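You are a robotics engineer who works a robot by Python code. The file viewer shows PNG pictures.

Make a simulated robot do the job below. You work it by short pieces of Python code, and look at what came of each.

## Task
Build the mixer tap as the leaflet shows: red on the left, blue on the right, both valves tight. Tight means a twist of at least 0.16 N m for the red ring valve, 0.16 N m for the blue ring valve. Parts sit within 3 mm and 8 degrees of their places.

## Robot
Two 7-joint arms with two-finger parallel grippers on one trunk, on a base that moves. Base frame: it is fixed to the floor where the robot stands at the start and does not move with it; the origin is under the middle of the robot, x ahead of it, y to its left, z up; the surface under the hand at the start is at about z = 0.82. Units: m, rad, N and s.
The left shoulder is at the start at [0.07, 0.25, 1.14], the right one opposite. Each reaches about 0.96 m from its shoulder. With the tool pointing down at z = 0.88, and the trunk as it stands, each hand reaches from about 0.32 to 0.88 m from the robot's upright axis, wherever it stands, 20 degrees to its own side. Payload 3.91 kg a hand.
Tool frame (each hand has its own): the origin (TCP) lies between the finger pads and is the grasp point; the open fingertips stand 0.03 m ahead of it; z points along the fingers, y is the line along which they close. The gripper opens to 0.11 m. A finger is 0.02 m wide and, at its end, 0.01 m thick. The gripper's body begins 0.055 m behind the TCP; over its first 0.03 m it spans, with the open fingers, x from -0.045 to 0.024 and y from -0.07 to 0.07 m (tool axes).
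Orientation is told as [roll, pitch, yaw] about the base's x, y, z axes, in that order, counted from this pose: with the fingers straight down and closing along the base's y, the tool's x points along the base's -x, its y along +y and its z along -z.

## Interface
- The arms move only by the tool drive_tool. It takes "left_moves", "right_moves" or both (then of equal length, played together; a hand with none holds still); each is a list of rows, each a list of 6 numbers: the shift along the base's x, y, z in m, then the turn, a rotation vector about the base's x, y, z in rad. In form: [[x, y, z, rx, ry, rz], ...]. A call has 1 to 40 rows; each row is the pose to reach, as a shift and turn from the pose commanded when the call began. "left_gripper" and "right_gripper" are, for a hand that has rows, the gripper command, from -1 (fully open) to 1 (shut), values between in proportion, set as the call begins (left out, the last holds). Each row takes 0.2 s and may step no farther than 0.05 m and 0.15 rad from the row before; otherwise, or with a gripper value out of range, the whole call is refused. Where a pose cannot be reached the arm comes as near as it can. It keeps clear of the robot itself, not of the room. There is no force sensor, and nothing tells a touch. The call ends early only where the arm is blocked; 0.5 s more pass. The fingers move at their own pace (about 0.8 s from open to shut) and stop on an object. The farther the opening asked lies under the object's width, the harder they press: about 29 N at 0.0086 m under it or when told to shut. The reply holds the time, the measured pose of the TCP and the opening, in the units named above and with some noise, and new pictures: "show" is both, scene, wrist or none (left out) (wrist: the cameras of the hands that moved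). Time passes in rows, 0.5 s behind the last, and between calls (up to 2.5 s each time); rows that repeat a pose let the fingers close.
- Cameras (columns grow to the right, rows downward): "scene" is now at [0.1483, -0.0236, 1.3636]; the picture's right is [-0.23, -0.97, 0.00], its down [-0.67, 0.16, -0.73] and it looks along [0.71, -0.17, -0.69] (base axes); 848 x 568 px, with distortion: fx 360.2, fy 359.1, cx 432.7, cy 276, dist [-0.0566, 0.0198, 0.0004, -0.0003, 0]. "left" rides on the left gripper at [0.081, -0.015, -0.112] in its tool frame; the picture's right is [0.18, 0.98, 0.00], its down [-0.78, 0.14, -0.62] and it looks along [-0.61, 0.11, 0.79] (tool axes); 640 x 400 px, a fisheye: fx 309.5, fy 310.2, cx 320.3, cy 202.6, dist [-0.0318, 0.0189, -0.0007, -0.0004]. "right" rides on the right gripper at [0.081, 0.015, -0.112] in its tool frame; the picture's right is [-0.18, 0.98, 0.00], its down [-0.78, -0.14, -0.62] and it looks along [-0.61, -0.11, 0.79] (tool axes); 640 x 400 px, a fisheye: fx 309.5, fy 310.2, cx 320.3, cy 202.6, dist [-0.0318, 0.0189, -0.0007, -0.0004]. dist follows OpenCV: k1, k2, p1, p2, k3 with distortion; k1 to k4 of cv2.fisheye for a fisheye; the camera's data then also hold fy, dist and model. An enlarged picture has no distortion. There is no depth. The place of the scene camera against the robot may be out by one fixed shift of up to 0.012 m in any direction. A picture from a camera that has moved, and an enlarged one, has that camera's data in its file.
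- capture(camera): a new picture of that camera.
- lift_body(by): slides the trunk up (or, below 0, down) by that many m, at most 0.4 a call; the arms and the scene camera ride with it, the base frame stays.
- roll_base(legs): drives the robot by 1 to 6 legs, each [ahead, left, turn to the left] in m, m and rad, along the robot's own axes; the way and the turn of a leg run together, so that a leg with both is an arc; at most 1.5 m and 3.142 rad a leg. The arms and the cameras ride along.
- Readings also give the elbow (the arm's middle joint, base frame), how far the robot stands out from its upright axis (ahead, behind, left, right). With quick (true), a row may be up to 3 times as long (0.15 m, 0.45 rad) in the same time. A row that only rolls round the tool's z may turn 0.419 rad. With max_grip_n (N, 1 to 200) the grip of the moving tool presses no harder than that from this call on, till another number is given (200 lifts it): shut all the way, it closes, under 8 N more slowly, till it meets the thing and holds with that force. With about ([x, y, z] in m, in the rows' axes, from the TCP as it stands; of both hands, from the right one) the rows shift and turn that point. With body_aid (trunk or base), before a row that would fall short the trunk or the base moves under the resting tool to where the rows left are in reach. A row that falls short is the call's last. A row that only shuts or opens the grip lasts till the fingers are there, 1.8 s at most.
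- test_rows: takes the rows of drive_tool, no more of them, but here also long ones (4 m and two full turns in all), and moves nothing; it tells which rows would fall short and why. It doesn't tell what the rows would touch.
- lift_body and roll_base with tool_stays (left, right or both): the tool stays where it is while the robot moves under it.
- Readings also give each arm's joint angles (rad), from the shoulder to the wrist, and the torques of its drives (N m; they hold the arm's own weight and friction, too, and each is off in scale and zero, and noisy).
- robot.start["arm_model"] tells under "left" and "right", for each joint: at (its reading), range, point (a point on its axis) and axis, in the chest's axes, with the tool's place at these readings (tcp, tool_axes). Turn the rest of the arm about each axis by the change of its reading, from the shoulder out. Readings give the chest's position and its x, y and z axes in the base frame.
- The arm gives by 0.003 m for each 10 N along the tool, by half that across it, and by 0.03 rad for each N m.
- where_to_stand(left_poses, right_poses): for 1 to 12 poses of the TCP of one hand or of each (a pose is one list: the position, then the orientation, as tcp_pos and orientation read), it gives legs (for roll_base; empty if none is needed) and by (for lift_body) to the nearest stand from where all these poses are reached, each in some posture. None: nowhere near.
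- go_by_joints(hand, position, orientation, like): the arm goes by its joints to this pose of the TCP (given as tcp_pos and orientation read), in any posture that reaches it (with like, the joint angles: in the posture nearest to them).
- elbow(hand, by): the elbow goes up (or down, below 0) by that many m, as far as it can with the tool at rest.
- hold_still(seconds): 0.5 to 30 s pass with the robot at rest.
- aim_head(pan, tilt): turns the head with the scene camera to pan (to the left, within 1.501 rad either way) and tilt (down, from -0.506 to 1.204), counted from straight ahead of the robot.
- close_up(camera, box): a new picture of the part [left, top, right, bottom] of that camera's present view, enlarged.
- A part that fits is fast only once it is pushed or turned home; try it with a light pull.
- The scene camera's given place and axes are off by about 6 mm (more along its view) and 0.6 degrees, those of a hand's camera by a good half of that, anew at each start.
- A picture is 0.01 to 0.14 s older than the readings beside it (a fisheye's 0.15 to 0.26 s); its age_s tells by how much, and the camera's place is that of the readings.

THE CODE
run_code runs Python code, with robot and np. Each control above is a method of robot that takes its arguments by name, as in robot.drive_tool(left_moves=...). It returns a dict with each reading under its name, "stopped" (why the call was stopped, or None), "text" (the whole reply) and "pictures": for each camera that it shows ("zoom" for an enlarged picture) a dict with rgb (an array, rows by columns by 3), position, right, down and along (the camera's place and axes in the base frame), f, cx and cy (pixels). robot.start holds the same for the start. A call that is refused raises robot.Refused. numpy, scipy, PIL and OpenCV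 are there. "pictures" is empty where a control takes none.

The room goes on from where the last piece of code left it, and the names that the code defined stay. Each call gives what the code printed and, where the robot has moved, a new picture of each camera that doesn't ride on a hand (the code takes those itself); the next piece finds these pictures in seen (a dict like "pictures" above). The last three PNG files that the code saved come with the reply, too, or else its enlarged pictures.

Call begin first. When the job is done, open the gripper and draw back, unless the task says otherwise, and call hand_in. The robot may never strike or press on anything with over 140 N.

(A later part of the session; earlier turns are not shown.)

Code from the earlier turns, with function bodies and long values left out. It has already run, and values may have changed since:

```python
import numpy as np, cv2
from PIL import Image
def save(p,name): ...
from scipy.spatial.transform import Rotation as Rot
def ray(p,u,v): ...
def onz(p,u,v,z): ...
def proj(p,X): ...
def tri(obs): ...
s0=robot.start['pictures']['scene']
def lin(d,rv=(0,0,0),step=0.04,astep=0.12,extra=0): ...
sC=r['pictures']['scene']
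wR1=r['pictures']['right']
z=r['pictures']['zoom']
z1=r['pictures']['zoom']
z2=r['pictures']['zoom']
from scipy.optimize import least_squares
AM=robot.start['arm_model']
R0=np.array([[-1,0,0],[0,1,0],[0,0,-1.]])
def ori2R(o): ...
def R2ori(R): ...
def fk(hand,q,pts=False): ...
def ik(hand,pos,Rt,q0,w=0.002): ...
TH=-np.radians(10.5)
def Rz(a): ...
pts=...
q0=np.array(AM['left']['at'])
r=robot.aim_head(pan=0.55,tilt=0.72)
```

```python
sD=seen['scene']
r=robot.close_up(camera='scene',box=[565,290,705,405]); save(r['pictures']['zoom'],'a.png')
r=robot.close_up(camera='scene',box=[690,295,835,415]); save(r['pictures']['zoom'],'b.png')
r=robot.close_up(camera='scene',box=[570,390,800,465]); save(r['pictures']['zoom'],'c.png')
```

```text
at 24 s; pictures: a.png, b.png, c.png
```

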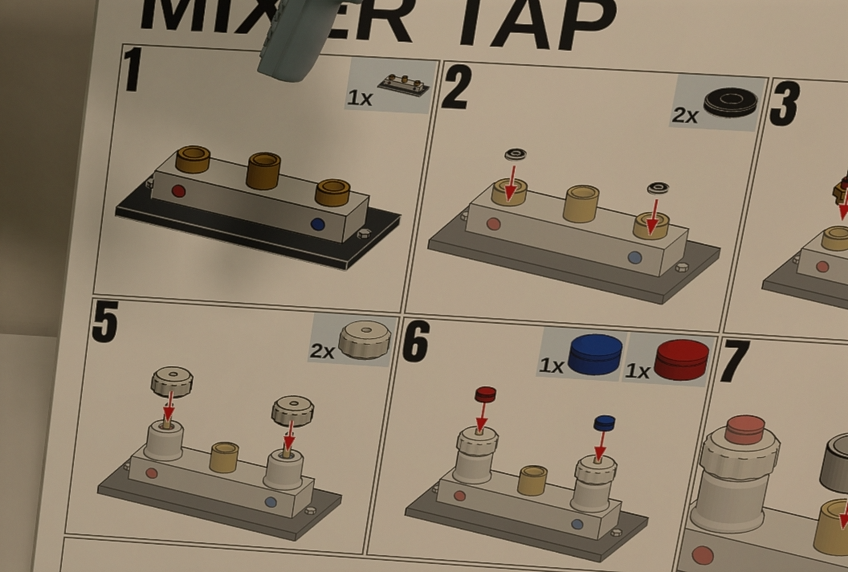

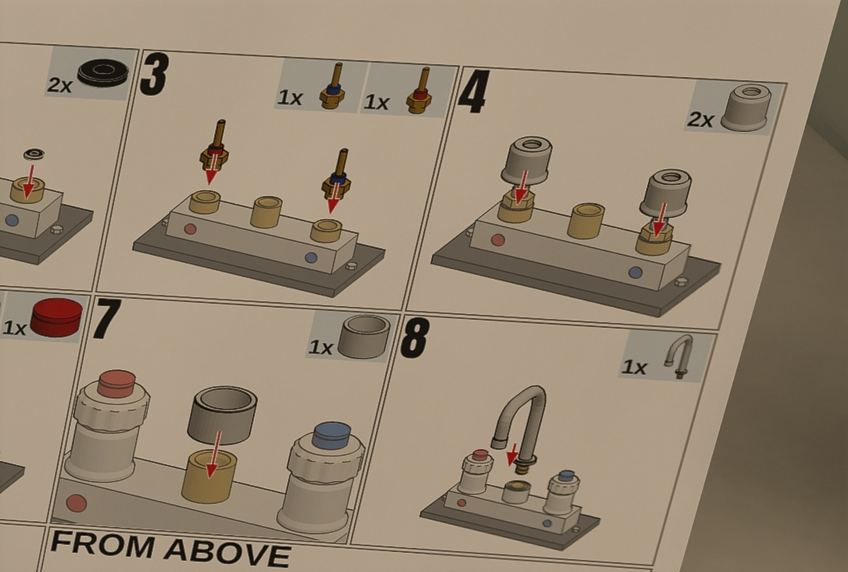

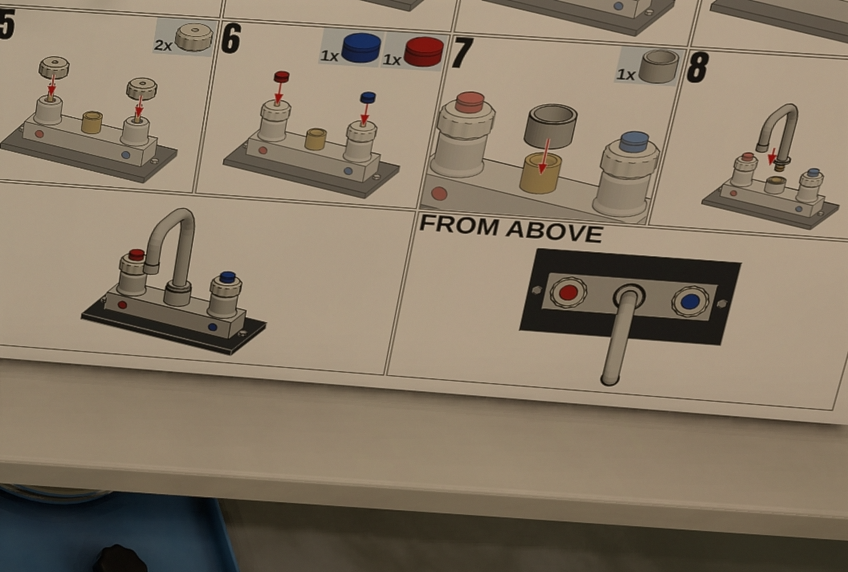

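```python
def rd(n=1,hand='left'):
    P=[];O=[];T=[];Q=[];W=[]
    for i in range(n):
        r=robot.hold_still(seconds=0.5)
        P.append(r[hand+'_tcp_pos']);O.append(r[hand+'_orientation']);T.append(r[hand+'_joint torques']);Q.append(r[hand+'_joint angles']);W.append(r[hand+'_gripper_width'])
    return dict(p=np.array(P),o=np.array(O),t=np.array(T),q=np.array(Q),w=np.array(W),last=r)
a=rd(8)
for k in 'potq': print(k,a[k].mean(0),a[k].std(0))
print(a['p'])
for i in range(4):
    r=robot.capture(camera='left'); p=r['pictures']['left']; print(p['position'],p['along'],p['right'],r.keys())
```

```text
p [ 0.4822 -0.4716  1.1874] [0. 0. 0.]
o [ 0.001  0.001 -0.627] [0. 0. 0.]
t [31.0213 -0.475   7.2713 -1.615  -0.1613  0.125   0.1425] [0.0862 0.0846 0.0341 0.0731 0.0093 0.0071 0.0164]
q [ 1.525  0.48  -1.105  1.927 -1.449  2.002 -1.677] [0. 0. 0. 0. 0. 0. 0.]
[[ 0.4822 -0.4716  1.1874]
 [ 0.4822 -0.4716  1.1874]
 [ 0.4822 -0.4716  1.1874]
 [ 0.4822 -0.4716  1.1874]
 [ 0.4822 -0.4716  1.1874]
 [ 0.4822 -0.4716  1.1874]
 [ 0.4822 -0.4716  1.1874]
 [ 0.4822 -0.4716  1.1874]]
[ 0.4093 -0.4366  1.2979] [ 0.555  -0.2646 -0.7887] [0.4325 0.9016 0.0019] dict_keys(['stopped', 'text', 'taken', 'pictures'])
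[ 0.4093 -0.4366  1.2979] [ 0.555  -0.2646 -0.7887] [0.4325 0.9016 0.0019] dict_keys(['stopped', 'text', 'taken', 'pictures'])
[ 0.4093 -0.4366  1.2979] [ 0.555  -0.2646 -0.7887] [0.4325 0.9016 0.0019] dict_keys(['stopped', 'text', 'taken', 'pictures'])
[ 0.4093 -0.4366  1.2979] [ 0.555  -0.2646 -0.7887] [0.4325 0.9016 0.0019] dict_keys(['stopped', 'text', 'taken', 'pictures'])
at 28 s; pictures: scene
```

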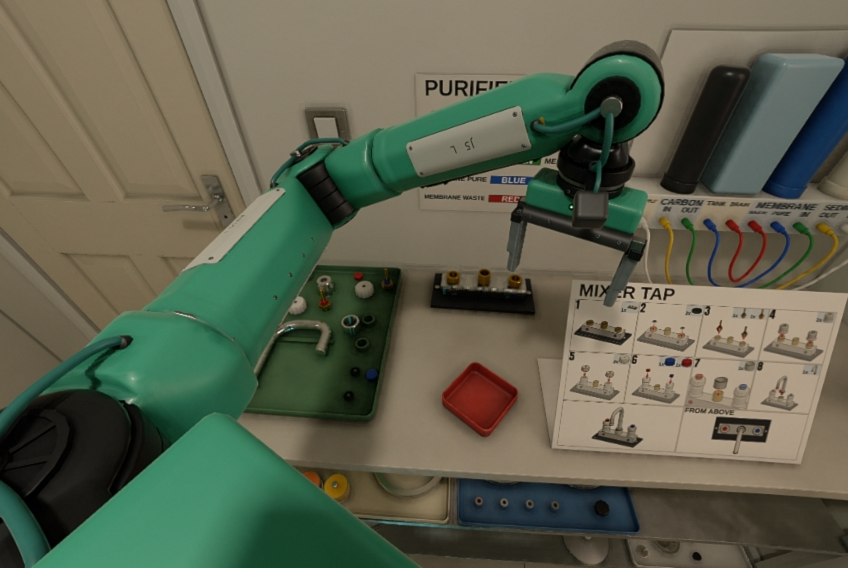

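```python
CMD={}
last=a['last']
def sync(hand,r=None):
    r=r or last
    CMD[hand]=[np.array(r[hand+'_tcp_pos'],float),ori2R(r[hand+'_orientation'])]
sync('left');sync('right')
def Rt(yaw=0,pitch=0,roll=0):
    # tool orientation: yaw about vertical from the table's frame; pitch about table y; roll about table x (applied after yaw)
    return Rz(TH)@Rot.from_rotvec([roll,0,0]).as_matrix()@Rot.from_rotvec([0,pitch,0]).as_matrix()@Rz(yaw)@R0
def rows_to(hand,way,step=0.035,astep=0.12):
    p0,R0_=CMD[hand]; pc,Rc=p0,R0_; rows=[]
    for p,R in way:
        p=pc if p is None else np.array(p,float); R=Rc if R is None else R
        rv=Rot.from_matrix(R@Rc.T).as_rotvec()
        n=int(max(1,np.ceil(np.linalg.norm(p-pc)/step-1e-9),np.ceil(np.linalg.norm(rv)/astep-1e-9)))
        for i in range(1,n+1):
            pi=pc+(p-pc)*i/n; Ri=Rot.from_rotvec(rv*i/n).as_matrix()@Rc
            rows.append((pi,Ri))
        pc,Rc=p,R
    return rows
def relrows(hand,rows):
    p0,R0_=CMD[hand]
    out=[];prev=np.zeros(3)
    for p,R in rows:
        rv=Rot.from_matrix(R@R0_.T).as_rotvec()
        a=np.linalg.norm(rv)
        if a>1e-6:
            alt=rv*(a-2*np.pi)/a
            if np.linalg.norm(alt-prev)<np.linalg.norm(rv-prev): rv=alt
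        prev=rv
        out.append([float(x) for x in np.r_[p-p0,rv]])
    return out
def status(hand='left',r=None):
    r=r or last
    p=np.array(r[hand+'_tcp_pos']);R=ori2R(r[hand+'_orientation'])
    e=p-CMD[hand][0]; er=Rot.from_matrix(R@CMD[hand][1].T).as_rotvec()
    print(f"{hand} t={r['clock']} pos={p} err_mm={np.round(e*1000,1)} rerr={np.round(er,3)} w={r[hand+'_gripper_width']} q={r[hand+'_joint angles']} tq={r[hand+'_joint torques']} chest_z={r['chest position'][2]}", 'STOP:'+str(r['stopped']) if r['stopped'] else '')
def path(way,hand='left',step=0.035,astep=0.12,grip=None,hold=0,quiet=False,**kw):
    global last
    rows=rows_to(hand,way,step,astep); rows+= [rows[-1]]*hold
    while rows:
        ch,rows=rows[:40],rows[40:]
        args={hand+'_moves':relrows(hand,ch)}
        if grip is not None: args[hand+'_gripper']=float(grip)
        r=robot.drive_tool(**args,**kw); last=r
        CMD[hand]=[ch[-1][0].copy(),ch[-1][1].copy()]
        if r['stopped']:
            status(hand); print(r['text']); sync(hand); raise RuntimeError('stopped: '+str(r['stopped']))
    if not quiet: status(hand)
    return r
def go(p=None,R=None,hand='left',**kw): return path([(p,R)],hand=hand,**kw)
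def gw(w): return float(np.clip(1-2*w/0.11,-1,1))
def test(way,hand='left'):
    rows=rows_to(hand,way,0.15,0.45)
    print(robot.test_rows(**{hand+'_moves':relrows(hand,rows)})['text'])
def cap(cam='left',name=None):
    p=robot.capture(camera=cam)['pictures'][cam]
    if name: save(p,name)
    return p
def zoom(cam,box,name=None):
    p=robot.close_up(camera=cam,box=[int(round(b)) for b in box])['pictures']['zoom']
    if name: save(p,name)
    return p
path([([0.60,-0.35,1.18],Rt()),([0.70,-0.42,1.08],None)])
w1=cap('left','a.png')
```

```text
left t=30.9 pos=[ 0.6985 -0.4161  1.08  ] err_mm=[-1.5  3.9  0. ] rerr=[0.001 0.004 0.002] w=0.1101 q=[1.59, 0.78, -1.497, 1.606, -1.552, 1.656, -1.871] tq=[33.08, -0.43, 8.52, -0.82, -0.15, 0.16, 0.16] chest_z=1.2327
at 31 s; pictures: scene, a.png
```

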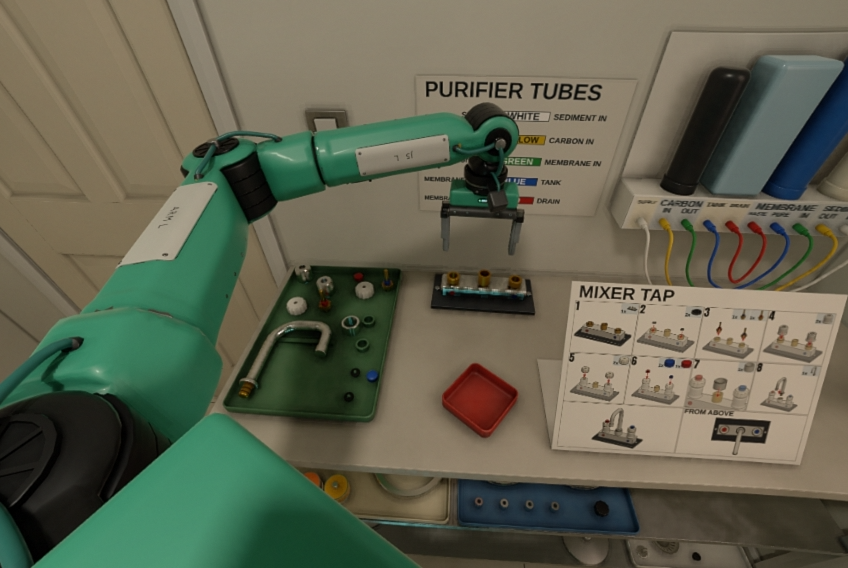

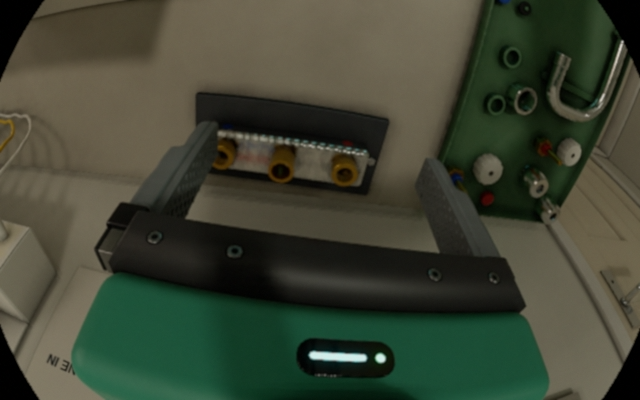

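```python
def gray(p): return cv2.cvtColor(np.asarray(p['rgb']).astype(np.uint8),cv2.COLOR_RGB2GRAY).astype(np.float32)
box=[250,110,390,204]
z0=zoom('left',box,'a.png'); print(z0['f'],z0['rgb'].shape,z0['position'])
P0=CMD['left'][0].copy()
def shift(a,b):
    A=gray(a)[100:-100,100:-100];B=gray(b)[100:-100,100:-100]
    win=cv2.createHanningWindow(A.shape[::-1],cv2.CV_32F)
    return np.round(cv2.phaseCorrelate(A,B,win)[0],1)
X=np.array([0.803,-0.458,0.89])
for i,d in enumerate([[0,0,0],[0,0,0],[0,0.01,0],[0,-0.01,0],[0.01,0,0],[-0.01,0,0],[0,0,0.01],[0,0,-0.01]]):
    if np.any(d): go(P0+d,quiet=True)
    go(P0,hold=1)
    z=zoom('left',box); print('   img shift',shift(z0,z),'pred',np.round(proj(z,X)-proj(z0,X),1), last['chest position'])
```

```text
1342.5 (640, 640, 3) [ 0.6185 -0.4166  1.1908]
left t=31.4 pos=[ 0.6983 -0.4155  1.0799] err_mm=[-1.7  4.5 -0.1] rerr=[0.001 0.005 0.002] w=0.1101 q=[1.59, 0.778, -1.497, 1.604, -1.552, 1.656, -1.871] tq=[32.95, -1.24, 8.34, -1.4, -0.18, 0.15, 0.18] chest_z=1.2327 
   img shift [-1.9  0.9] pred [-0.9  1.7] [0.0356, -0.256, 1.2327]
left t=31.9 pos=[ 0.6984 -0.4155  1.08  ] err_mm=[-1.6  4.5  0. ] rerr=[0.001 0.005 0.002] w=0.1101 q=[1.59, 0.778, -1.497, 1.604, -1.552, 1.656, -1.871] tq=[32.66, -0.46, 8.27, -1.03, -0.17, 0.13, 0.16] chest_z=1.2327 
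   img shift [0.6 1.4] pred [-1.1  1.4] [0.0356, -0.256, 1.2327]
left t=33.3 pos=[ 0.6992 -0.4165  1.0806] err_mm=[-0.8  3.5  0.6] rerr=[0.001 0.005 0.002] w=0.1101 q=[1.59, 0.777, -1.494, 1.604, -1.552, 1.658, -1.869] tq=[33.37, -0.28, 8.42, -0.69, -0.18, 0.06, 0.18] chest_z=1.2327 
   img shift [3.3 3.6] pred [ 8.4 -4.4] [0.0356, -0.256, 1.2327]
left t=34.5 pos=[ 0.6997 -0.4168  1.0808] err_mm=[-0.3  3.2  0.8] rerr=[-0.     0.004  0.002] w=0.1101 q=[1.59, 0.777, -1.492, 1.607, -1.553, 1.66, -1.866] tq=[31.84, -1.14, 8.4, -1.14, -0.09, 0.14, 0.13] chest_z=1.2327 
   img shift [21.1  3.8] pred [-0.6  3.4] [0.0355, -0.2555, 1.2327]
left t=35.7 pos=[ 0.6989 -0.4175  1.0803] err_mm=[-1.1  2.5  0.3] rerr=[0.001 0.004 0.002] w=0.1101 q=[1.587, 0.777, -1.491, 1.606, -1.555, 1.66, -1.866] tq=[32.21, -1.28, 8.5, -1.37, -0.06, 0.15, 0.13] chest_z=1.2327 
   img shift [  5.  -10.8] pred [5.7 4.9] [0.0354, -0.2559, 1.2327]
left t=37.0 pos=[ 0.6983 -0.4177  1.0798] err_mm=[-1.7  2.3 -0.2] rerr=[0.001 0.005 0.002] w=0.1101 q=[1.6, 0.775, -1.511, 1.604, -1.545, 1.649, -1.868] tq=[32.52, -0.25, 8.2, -0.85, -0.23, 0.04, 0.18] chest_z=1.2331 
   img shift [6.2 4.8] pred [9.  1.9] [0.0357, -0.256, 1.2331]
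left t=38.5 pos=[ 0.6994 -0.4172  1.0805] err_mm=[-0.6  2.8  0.5] rerr=[0.001 0.005 0.002] w=0.1101 q=[1.599, 0.777, -1.508, 1.602, -1.546, 1.651, -1.869] tq=[32.25, -0.27, 8.32, -1.25, -0.27, 0.05, 0.11] chest_z=1.2331 
   img shift [5.9 0.7] pred [ 7.6 -1.1] [0.0355, -0.256, 1.2331]
left t=39.9 pos=[ 0.6987 -0.4197  1.0808] err_mm=[-1.3  0.3  0.8] rerr=[0.001 0.005 0.002] w=0.1101 q=[1.597, 0.773, -1.506, 1.602, -1.546, 1.653, -1.868] tq=[32.36, -0.3, 8.33, -0.95, -0.2, 0.08, 0.13] chest_z=1.2331 
   img shift [10.2  3.6] pred [10.2 -3.8] [0.0356, -0.256, 1.2331]
at 40 s; pictures: scene, a.png
```

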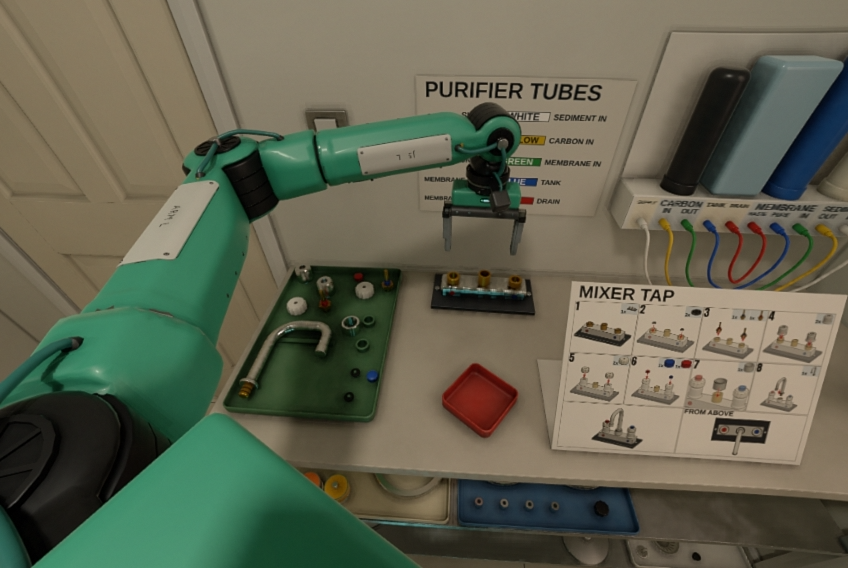

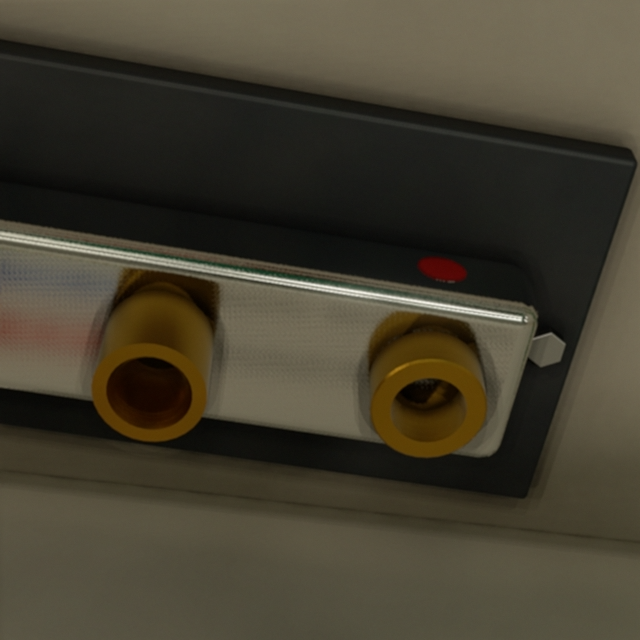

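```python
def redc(p):
    im=np.asarray(p['rgb']).astype(float)
    m=((im[...,0]>2.8*im[...,1])&(im[...,0]>50)&(im[...,0]>2.5*im[...,2])).astype(np.uint8)
    n,l,s,c=cv2.connectedComponentsWithStats(m)
    k=1+np.argmax(s[1:,4]); return c[k],s[k,4]
c0,_=redc(z0); Xd=onz(z0,*c0,0.855); print(Xd, np.linalg.norm(Xd-z0['position']))
for i,d in enumerate([[0,0,0],[0,0.01,0],[0,-0.01,0],[0.01,0,0],[-0.01,0,0],[0,0,0.01],[0,0,-0.01],[0,0,0.01],[0,0,0.01],[0,0,0.01]]):
    if np.any(d): go(P0+d,quiet=True)
    go(P0,quiet=True)
    z=zoom('left',box); c,_=redc(z); l1=last
    r=robot.hold_still(seconds=0.7)
    z2=zoom('left',box); c2,_=redc(z2)
    print(d,'img',np.round(c-c0,1),np.round(c2-c0,1),'pred',np.round(proj(z,Xd)-c0,1),np.round(proj(z2,Xd)-c0,1), np.round((l1['left_tcp_pos']-P0)*1000,1),np.round((r['left_tcp_pos']-P0)*1000,1))
```

```text
[ 0.7886 -0.3837  0.855 ] 0.37785276554080566
[0, 0, 0] img [8.4 4.3] [7.9 4.4] pred [ 8.7 -2.3] [ 8.2 -2.2] [-1.2  0.3  0.4] [-1.2  0.3  0.3]
[0, 0.01, 0] img [11.   1.9] [10.8  1.1] pred [13.7 -4. ] [13.7 -4.6] [ 0.   0.8 -0.1] [ 0.2  0.9 -0.1]
[0, -0.01, 0] img [26.6  1.8] [11.1  4.4] pred [12.3 -1.4] [11.4 -0.4] [-1.7  1.1 -0.3] [-1.6  0.6 -0.5]
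[0.01, 0, 0] img [ 9.1 -5.2] [9.2 1.5] pred [10.1 -2. ] [10.6 -0.5] [-0.1  1.1  0.6] [-0.2  0.9  0.4]
[-0.01, 0, 0] img [10.3  9.6] [11.1 -0.8] pred [ 8.9 -5.6] [ 8.5 -6.7] [-0.2  0.2  2.5] [-0.4  0.3  2.8]
[0, 0, 0.01] img [ 7.8 -3. ] [ 7. -2.] pred [ 7.4 -6. ] [ 6.5 -6.4] [0.6 1.7 2.4] [0.5 2.  2.4]
[0, 0, -0.01] img [9.1 2.7] [4.6 2.3] pred [ 9.8 -2.3] [ 9.9 -1.7] [-0.1  1.2  0.3] [-0.2  1.2  0.3]
[0, 0, 0.01] img [6.8 5. ] [7. 5.] pred [11.1  4.6] [10.9  4.6] [-1.2  1.2  0.5] [-1.2  1.2  0.5]
[0, 0, 0.01] img [ 5.5 -2.3] [7.3 4.3] pred [6.8 1.9] [7.4 3.1] [ 0.   1.2 -1.2] [-0.3  1.2 -1.1]
[0, 0, 0.01] img [ 5.8 -1.7] [6.5 3.5] pred [6.3 1.4] [6.3 2.1] [-0.1  1.2 -2.2] [-0.3  1.2 -2.2]
at 60 s; pictures: scene, 121_zoom.png, 124_zoom.png, 126_zoom.png
```

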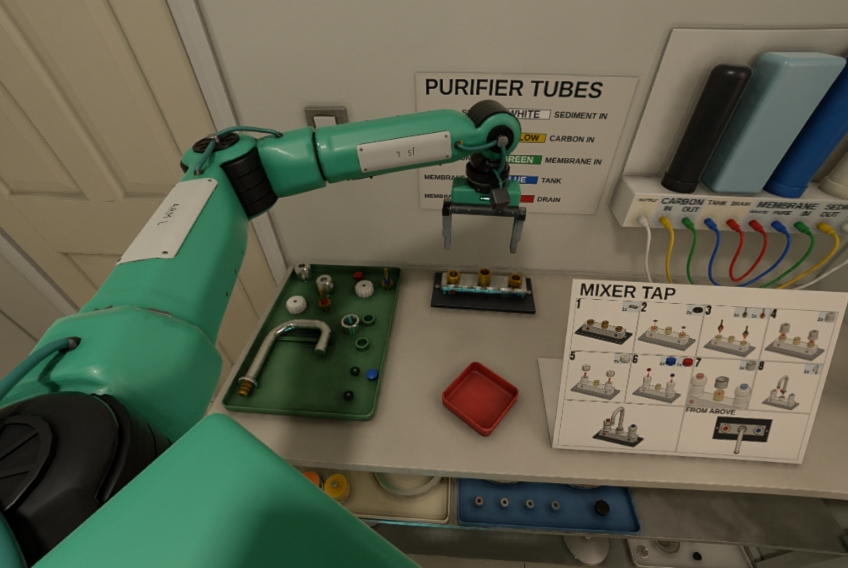

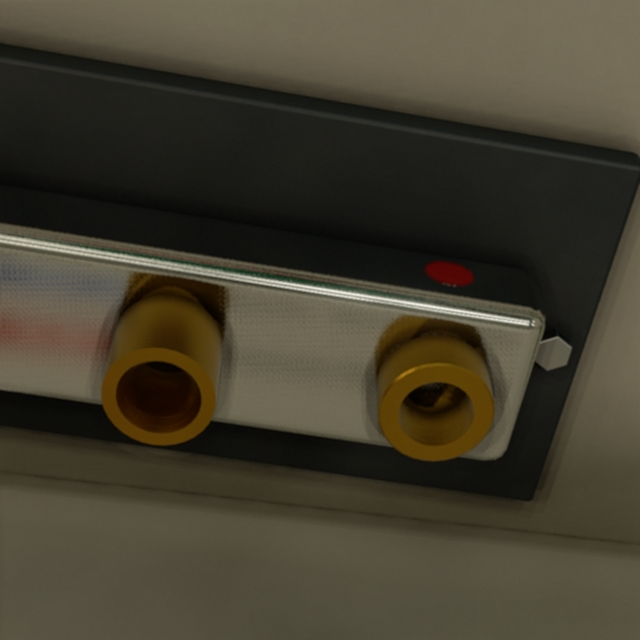

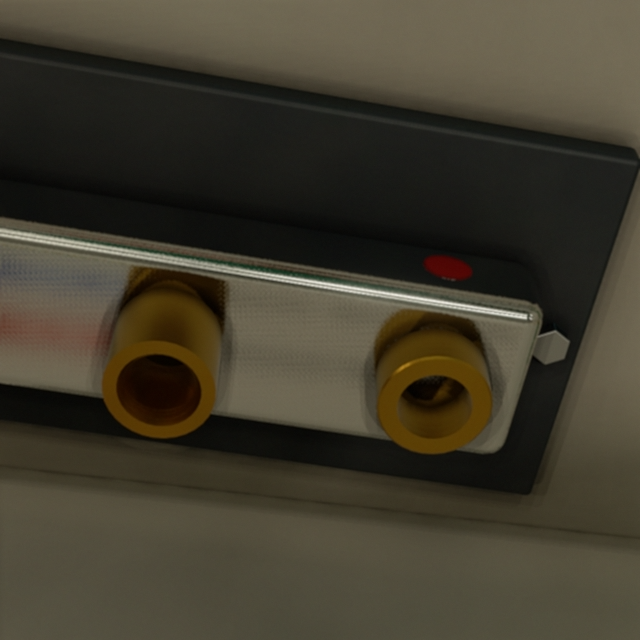

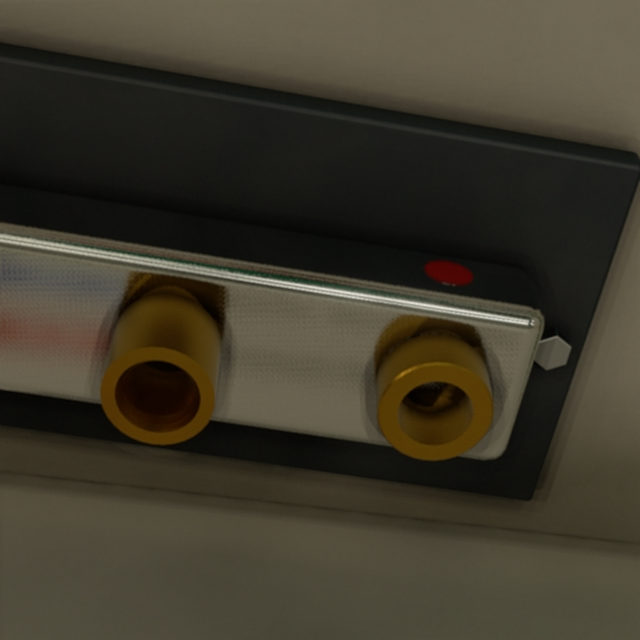

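```python
sE=cap('scene'); w1=cap('left')
print('poster BL',tri([(sE,419,207),(sC,432,169),(s0,475,147)]))
print('poster TL',tri([(sE,415,72),(sC,431,23)]))
print('switch TL',tri([(sE,304,105),(sC,314,67),(s0,365,37)]))
print('purifier box front-left-bottom',tri([(sE,619,228),(sC,616,160)]))
print('plate FL',tri([(sE,431,306),(sC,459,261),(w1,389,120)]))
print('plate FR',tri([(sE,536,312),(sC,554,252),(w1,196,94)]))
for uv in [(20,475),(620,540)]:
    for zz in (0.82,0.83,0.84): print(uv,zz,Rz(-TH)@onz(z0,*uv,zz))
for uv in [(1,1)]:
    print(Rz(-TH)@tri([(sE,419,207),(sC,432,169),(s0,475,147)])[0], Rz(-TH)@np.array([0.803,-0.458,0.89]))
im=cv2.resize(np.asarray(w1['rgb']).astype(np.uint8),None,fx=2,fy=2,interpolation=cv2.INTER_CUBIC); Image.fromarray(im).save('a.png')
```

```text
poster BL (array([ 0.9335, -0.3175,  1.0042]), [0.0029, 0.0022, 0.0014])
poster TL (array([ 0.9297, -0.3164,  1.3033]), [0.0005, 0.0005])
switch TL (array([ 0.9752, -0.0871,  1.2351]), [0.0026, 0.0005, 0.0021])
purifier box front-left-bottom (array([ 0.7779, -0.7364,  1.0307]), [0.0005, 0.0005])
plate FL (array([ 0.7662, -0.331 ,  0.8351]), [0.0016, 0.0033, 0.0029])
plate FR (array([ 0.7249, -0.5737,  0.8339]), [0.0038, 0.0035, 0.0024])
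(20, 475) 0.82 [ 0.9623 -0.3499  0.82  ]
(20, 475) 0.83 [ 0.9548 -0.3485  0.83  ]
(20, 475) 0.84 [ 0.9473 -0.347   0.84  ]
(620, 540) 0.82 [ 0.9533 -0.1409  0.82  ]
(620, 540) 0.83 [ 0.9461 -0.1451  0.83  ]
(620, 540) 0.84 [ 0.9388 -0.1493  0.84  ]
[ 0.9758 -0.1421  1.0042] [ 0.873 -0.304  0.89 ]
at 60 s; pictures: a.png
```

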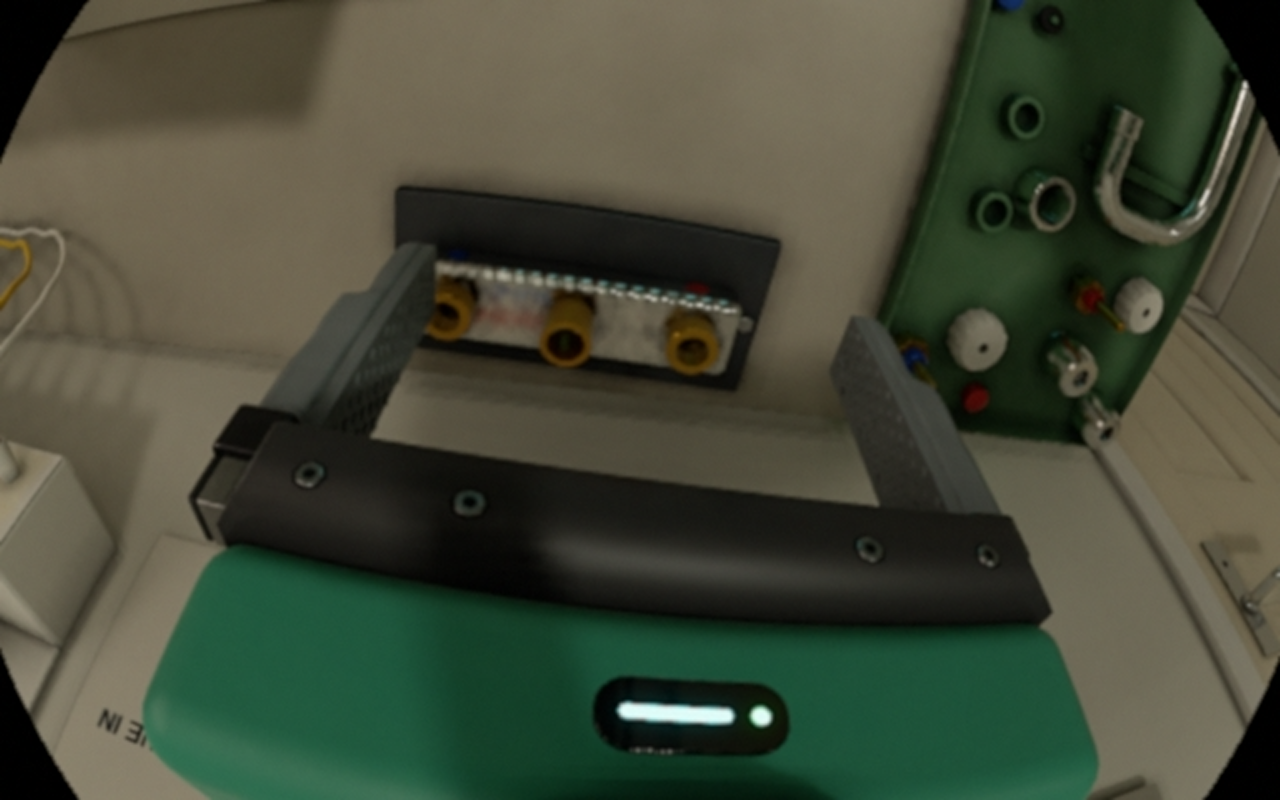

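```python
def T(x,y,z): return Rz(TH)@np.array([x,y,z],float)
def toT(p): return Rz(-TH)@np.array(p,float)
def settle(s=0.8):
    global last
    last=robot.hold_still(seconds=s); return last
def look(X,half=54,cam='left',base=None,name=None):
    base=base or cap(cam)
    u,v=proj(base,X); H,W=np.asarray(base['rgb']).shape[:2]
    if not(0<u<W and 0<v<H): return None
    hv=half if cam!='scene' else half*568/848
    u=np.clip(u,half,W-half); v=np.clip(v,hv,H-hv)
    p=zoom(cam,[u-half,v-hv,u+half,v+hv],name)
    p['tcp']=np.array(last['left_tcp_pos']);p['R']=ori2R(last['left_orientation']);p['cmd']=[c.copy() for c in CMD['left']]
    return p
def sheet(pics,name,cols=3,size=420):
    ims=[cv2.resize(np.asarray(p['rgb'] if isinstance(p,dict) else p).astype(np.uint8),(size,size),interpolation=cv2.INTER_AREA) if p is not None else np.zeros((size,size,3),np.uint8) for p in pics]
    while len(ims)%cols: ims.append(np.zeros((size,size,3),np.uint8))
    Image.fromarray(np.vstack([np.hstack(ims[i:i+cols]) for i in range(0,len(ims),cols)])).save(name)
PORT=dict(L=np.array([0.820,-0.385,0.879]),M=np.array([0.806,-0.458,0.892]),R=np.array([0.792,-0.532,0.879]))
ST=[]
def station(p,R,targets,via=None):
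    path((via or [])+[(p,R)]); settle(1.0)
    b=cap('left'); d=dict(base=b,tcp=np.array(last['left_tcp_pos']),R=ori2R(last['left_orientation']),cmd=[c.copy() for c in CMD['left']],pics={})
    for n,X in targets.items(): d['pics'][n]=look(X,base=b)
    ST.append(d); return d
station(T(0.85,-0.304,1.02),Rt(),PORT)
station(T(0.78,-0.304,0.98),Rt(),PORT)
station(T(0.85,-0.24,1.0),Rt(-0.5),PORT)
sheet([s['pics'][k] for s in ST for k in 'RML'],'a.png')
print({k:v for k,v in ST[0]['pics']['L'].items() if k!='rgb'})
```

```text
left t=61.4 pos=[ 0.7803 -0.4536  1.0179] err_mm=[-0.1  0.2 -2.1] rerr=[0.002 0.002 0.002] w=0.1101 q=[1.532, 0.634, -1.545, 1.239, -1.602, 1.562, -2.091] tq=[37.66, 0.39, 7.73, -0.34, -0.26, 0.04, 0.2] chest_z=1.2273 
left t=63.5 pos=[ 0.7108 -0.4404  0.9792] err_mm=[-0.7  0.7 -0.8] rerr=[0.002 0.001 0.001] w=0.1101 q=[1.471, 0.714, -1.564, 1.508, -1.646, 1.506, -1.899] tq=[34.22, 0.12, 8.43, -0.66, -0.05, 0.19, 0.11] chest_z=1.2273 
left t=65.8 pos=[ 0.7908 -0.3917  1.0007] err_mm=[-1.2 -0.8  0.7] rerr=[ 0.002  0.005 -0.002] w=0.1101 q=[1.492, 0.77, -1.541, 1.335, -1.618, 1.532, -2.635] tq=[35.0, -0.03, 7.92, -0.42, -0.27, 0.17, 0.21] chest_z=1.2295 
{'position': array([ 0.6984, -0.4544,  1.1302]), 'right': array([0.0026, 1.    , 0.0008]), 'down': array([ 0.7883, -0.0025,  0.6153]), 'along': array([ 0.6153, -0.0009, -0.7883]), 'f': 1577.7, 'cx': -110.8, 'cy': 689.2, 'age_s': 0.246, 'tcp': array([ 0.7803, -0.4536,  1.0179]), 'R': array([[-0.9835,  0.181 , -0.0006],
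       [ 0.181 ,  0.9835,  0.0021],
       [ 0.001 ,  0.002 , -1.    ]]), 'cmd': [array([ 0.7804, -0.4538,  1.02  ]), array([[-0.9833,  0.1822,  0.    ],
       [ 0.1822,  0.9833,  0.    ],
       [ 0.    ,  0.    , -1.    ]])]}
at 67 s; pictures: scene, a.png
```

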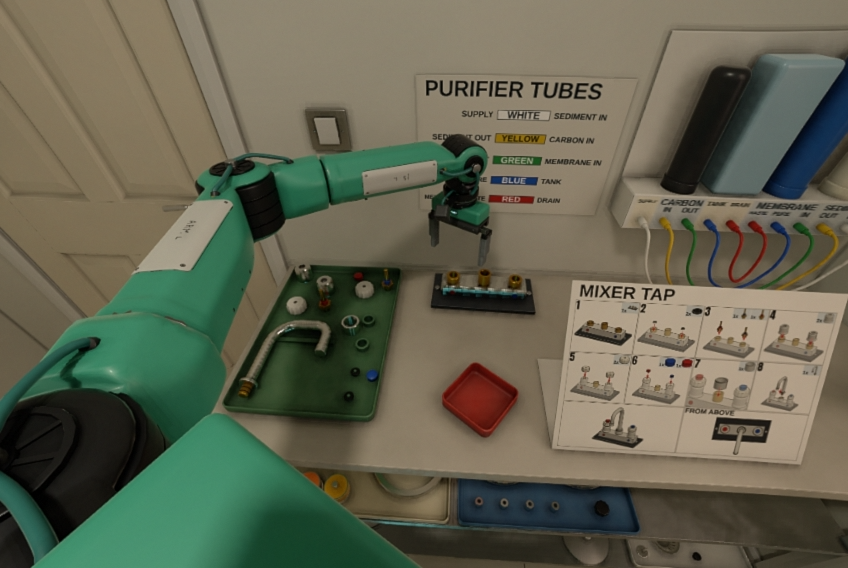

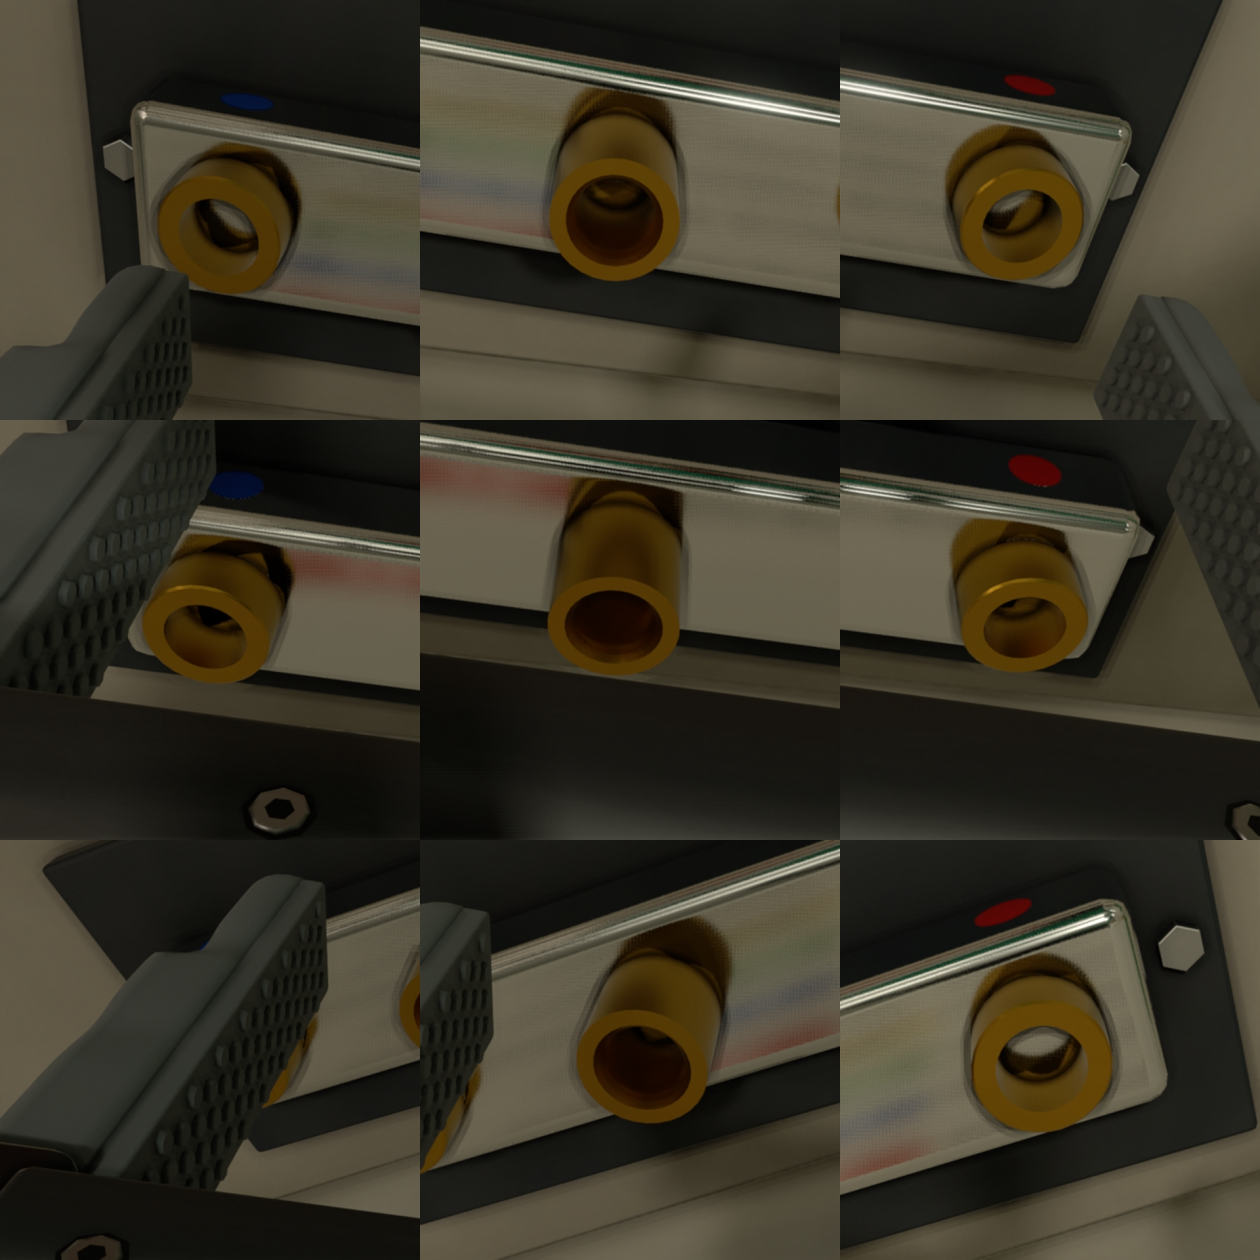

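```python
station(T(0.86,-0.33,1.04),Rt(0.6),PORT)
station(T(0.83,-0.32,1.04),Rt(1.3),PORT)
station(T(0.87,-0.304,1.08),Rt(0,0.0),PORT)
station(T(0.85,-0.304,1.03),Rt(0,-0.35),PORT)
station(T(0.86,-0.29,1.04),Rt(0,0,-0.3),PORT)
station(T(0.86,-0.32,1.04),Rt(0,0,0.25),PORT)
station(T(0.87,-0.229,0.96),Rt(),PORT)
station(T(0.87,-0.379,0.96),Rt(),PORT)
from scipy.ndimage import map_coordinates, gaussian_filter
def basis(n):
    n=np.array(n,float)/np.linalg.norm(n); a=np.cross([0,1,0],n) if abs(n[1])<0.9 else np.cross([1,0,0],n); a/=np.linalg.norm(a); return a,np.cross(n,a),n
def circ(C,r,n=(0,0,1),N=72,ang=None):
    a,b,n=basis(n); t=np.linspace(0,2*np.pi,N,endpoint=False) if ang is None else np.array(ang)
    return np.array(C)+r*(np.cos(t)[:,None]*a+np.sin(t)[:,None]*b)
def smooth(p,s=1.2):
    k=('sm',s)
    if k not in p:
        im=np.asarray(p['rgb']).astype(np.float32); im=np.sqrt(im+8)
        p[k]=np.stack([gaussian_filter(im[...,c],s) for c in range(3)],-1)
    return p[k]
def samp(im,uv):
    return np.stack([map_coordinates(im[...,c],[uv[...,1],uv[...,0]],order=1,mode='nearest') for c in range(3)],-1)
def normals(uv):
    t=np.roll(uv,-1,0)-np.roll(uv,1,0); nn=np.stack([t[:,1],-t[:,0]],1); nn/=np.linalg.norm(nn,axis=1)[:,None]
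    if np.mean(np.sum(nn*(uv-uv.mean(0)),1))<0: nn=-nn
    return nn
def coarse(p,C,rs,n=(0,0,1),rng=60,st=2,mask=None,scales=(0.94,0.97,1,1.03,1.06)):
    im=smooth(p,2.0); best=(-1,None,1)
    gx=np.gradient(im,axis=1);gy=np.gradient(im,axis=0)
    H,W=im.shape[:2]
    g=np.arange(-rng,rng+1,st); DX,DY=np.meshgrid(g,g)
    for sc in scales:
        tot=np.zeros(DX.shape)
        for r in rs:
            uv=proj(p,circ(C,r*sc,n,48)); nn=normals(uv)
            for j,((u,v),(a,b)) in enumerate(zip(uv,nn)):
                if mask is not None and not mask(2*np.pi*j/48): continue
                iu=np.clip(np.round(u+DX).astype(int),0,W-1); iv=np.clip(np.round(v+DY).astype(int),0,H-1)
                tot+=np.minimum(np.linalg.norm(gx[iv,iu]*a+gy[iv,iu]*b,axis=-1),0.25)
        k=np.unravel_index(tot.argmax(),tot.shape)
        if tot[k]>best[0]: best=(tot[k],np.array([DX[k],DY[k]],float),sc)
    c=proj(p,C)+best[1]; o,d=ray(p,*c); dist=np.linalg.norm(np.array(C)-o)/best[2]
    return o+d*dist,best[0]
def edges(p,C,r,n=(0,0,1),w=5,N=90,mask=None,thr=0.08):
    im=smooth(p); uv=proj(p,circ(C,r,n,N)); nn=normals(uv)
    s=np.arange(-w-1,w+1.01,0.25); P=uv[:,None]+nn[:,None]*s[None,:,None]
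    g=np.linalg.norm(np.gradient(samp(im,P),axis=1),axis=-1)*4
    g=gaussian_filter(g,(0,2))
    k=g.argmax(1); ok=(k>2)&(k<len(s)-3)&(g.max(1)>thr)
    H,W=im.shape[:2]; ok&=(uv[:,0]>w)&(uv[:,0]<W-w)&(uv[:,1]>w)&(uv[:,1]<H-w)
    if mask is not None: ok&=np.array([mask(2*np.pi*j/N) for j in range(N)])
    return P[np.arange(N),k][ok]
def rays(p,uv):
    x=(uv[:,0]-p['cx'])/p['f']; y=(uv[:,1]-p['cy'])/p['f']
    return np.array(p['along'])+x[:,None]*np.array(p['right'])+y[:,None]*np.array(p['down'])
def cres(o,D,C,r,n=(0,0,1)):
    n=np.array(n,float); t=((np.array(C)-o)@n)/(D@n); X=o+D*t[:,None]
    return (np.linalg.norm(X-C,axis=1)-r)*1000
def fitring(p,C,rs,n=(0,0,1),free_r=False,mask=None,do_coarse=True,fixz=False,rng=60,ws=(6,4,2.5)):
    rs=list(rs); C=np.array(C,float); o=np.array(p['position'])
    if do_coarse: C,_=coarse(p,C,rs,n,mask=mask,rng=rng)
    for w in ws:
        E=[edges(p,C,r,n,w,mask=mask) for r in rs]; D=[rays(p,e) for e in E]
        def f(x):
            rr=[rs[0]]+list(x[3:]) if free_r else rs
            return np.concatenate([cres(o,d,x[:3],r,n) for d,r in zip(D,rr)]+([[(x[2]-fixz)*1e5]] if fixz else []))
        s=least_squares(f,np.r_[C,rs[1:] if free_r else []],loss='cauchy',f_scale=0.1,x_scale=0.001)
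        C=s.x[:3]
        if free_r: rs=[rs[0]]+list(s.x[3:])
    inl=np.abs(s.fun)<0.2
    return dict(C=C,rs=rs,E=E,inl=int(inl.sum()),rms=float(np.sqrt(np.mean(s.fun[inl]**2))) if inl.any() else 9,n=n)
def draw(p,items,pts=None,gain=1.5):
    im=np.clip(np.asarray(p['rgb']).astype(float)*gain,0,255).astype(np.uint8).copy()
    for it in items:
        C,r=it[:2]; n=it[2] if len(it)>2 else (0,0,1); col=it[3] if len(it)>3 else (0,255,255)
        uv=proj(p,circ(C,r,n,72))
        for u,v in uv: cv2.circle(im,(int(round(u*16)),int(round(v*16))),16,col,-1,cv2.LINE_AA,4)
    if pts is not None:
        for u,v in pts: cv2.circle(im,(int(round(u)),int(round(v))),1,(255,0,255),-1)
    return im
ims=[]
for k,rs in (('R',[0.0145,0.0095]),('M',[0.014,0.0103]),('L',[0.0145,0.0095])):
    p=ST[0]['pics'][k]; F=fitring(p,PORT[k],rs,free_r=True); print(k,F['C'],F['rs'],F['inl'],F['rms'])
    ims.append(draw(p,[(F['C'],r) for r in F['rs']]))
sheet(ims,'a.png')
sheet([s['pics'][k] for s in ST[3:] for k in 'RML'],'b.png',cols=6,size=220)
```

```text
left t=69.4 pos=[ 0.7867 -0.4814  1.0421] err_mm=[ 1.2 -0.2  2.1] rerr=[-0.002  0.005  0.   ] w=0.1101 q=[1.569, 0.555, -1.543, 1.133, -1.58, 1.59, -1.52] tq=[38.02, -0.04, 7.4, -0.37, -0.23, 0.05, 0.1] chest_z=1.2265 
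left t=71.9 pos=[ 0.7589 -0.4669  1.0397] err_mm=[ 1.1 -1.  -0.3] rerr=[-0.001  0.     0.003] w=0.1101 q=[1.56, 0.625, -1.534, 1.295, -1.588, 1.593, -0.724] tq=[37.37, -0.99, 8.05, -1.1, -0.08, 0.17, 0.09] chest_z=1.2265 
left t=76.0 pos=[ 0.8007 -0.4566  1.0794] err_mm=[ 0.7  0.9 -0.6] rerr=[0.006 0.002 0.002] w=0.1101 q=[1.604, 0.6, -1.52, 1.143, -1.576, 1.649, -2.152] tq=[37.37, -0.54, 7.45, -0.73, -0.18, 0.12, 0.19] chest_z=1.2321 
left t=78.0 pos=[ 0.7793 -0.4516  1.03  ] err_mm=[-1.1  2.2  0. ] rerr=[0.    0.002 0.006] w=0.1101 q=[1.559, 0.719, -1.607, 1.51, -1.915, 1.414, -1.869] tq=[35.35, -0.17, 8.14, -1.06, -0.53, 0.02, 0.18] chest_z=1.2321 
left t=80.1 pos=[ 0.7917 -0.4395  1.0416] err_mm=[-1.1  2.4  1.6] rerr=[-0.001  0.004 -0.003] w=0.1101 q=[1.475, 0.775, -1.428, 1.316, -1.484, 1.377, -2.178] tq=[34.41, 0.81, 8.23, 0.1, 0.02, -0.04, 0.14] chest_z=1.2315 
left t=82.6 pos=[ 0.7879 -0.4701  1.0399] err_mm=[ 0.6  1.3 -0.1] rerr=[ 0.005  0.005 -0.002] w=0.1101 q=[1.595, 0.466, -1.639, 1.054, -1.653, 1.747, -2.121] tq=[40.12, -0.67, 6.75, -1.23, -0.37, 0.22, 0.1] chest_z=1.2332 
left t=84.9 pos=[ 0.8108 -0.3813  0.958 ] err_mm=[-2.9  2.4 -2. ] rerr=[ 0.003 -0.001 -0.006] w=0.1101 q=[1.443, 0.763, -1.571, 1.26, -1.634, 1.457, -2.199] tq=[35.66, 1.06, 7.68, -0.21, -0.15, 0.21, 0.19] chest_z=1.2321 
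left t=87.4 pos=[ 0.7843 -0.529   0.958 ] err_mm=[-2.1  2.2 -2. ] rerr=[ 0.006 -0.    -0.003] w=0.1101 q=[1.464, 0.412, -1.59, 0.953, -1.618, 1.464, -2.154] tq=[40.4, 0.55, 6.69, -0.18, -0.28, 0.09, 0.18] chest_z=1.2315 
R [ 0.7816 -0.5268  0.8839] [0.0145, np.float64(0.009521426228511078)] 51 0.10369924059349862
M [ 0.7986 -0.4615  0.9081] [0.014, np.float64(0.010424915105497598)] 178 0.04247207268455252
L [ 0.8073 -0.3943  0.904 ] [0.0145, np.float64(0.009415154889485538)] 142 0.08560212636333984
at 88 s; pictures: scene, a.png, b.png
```

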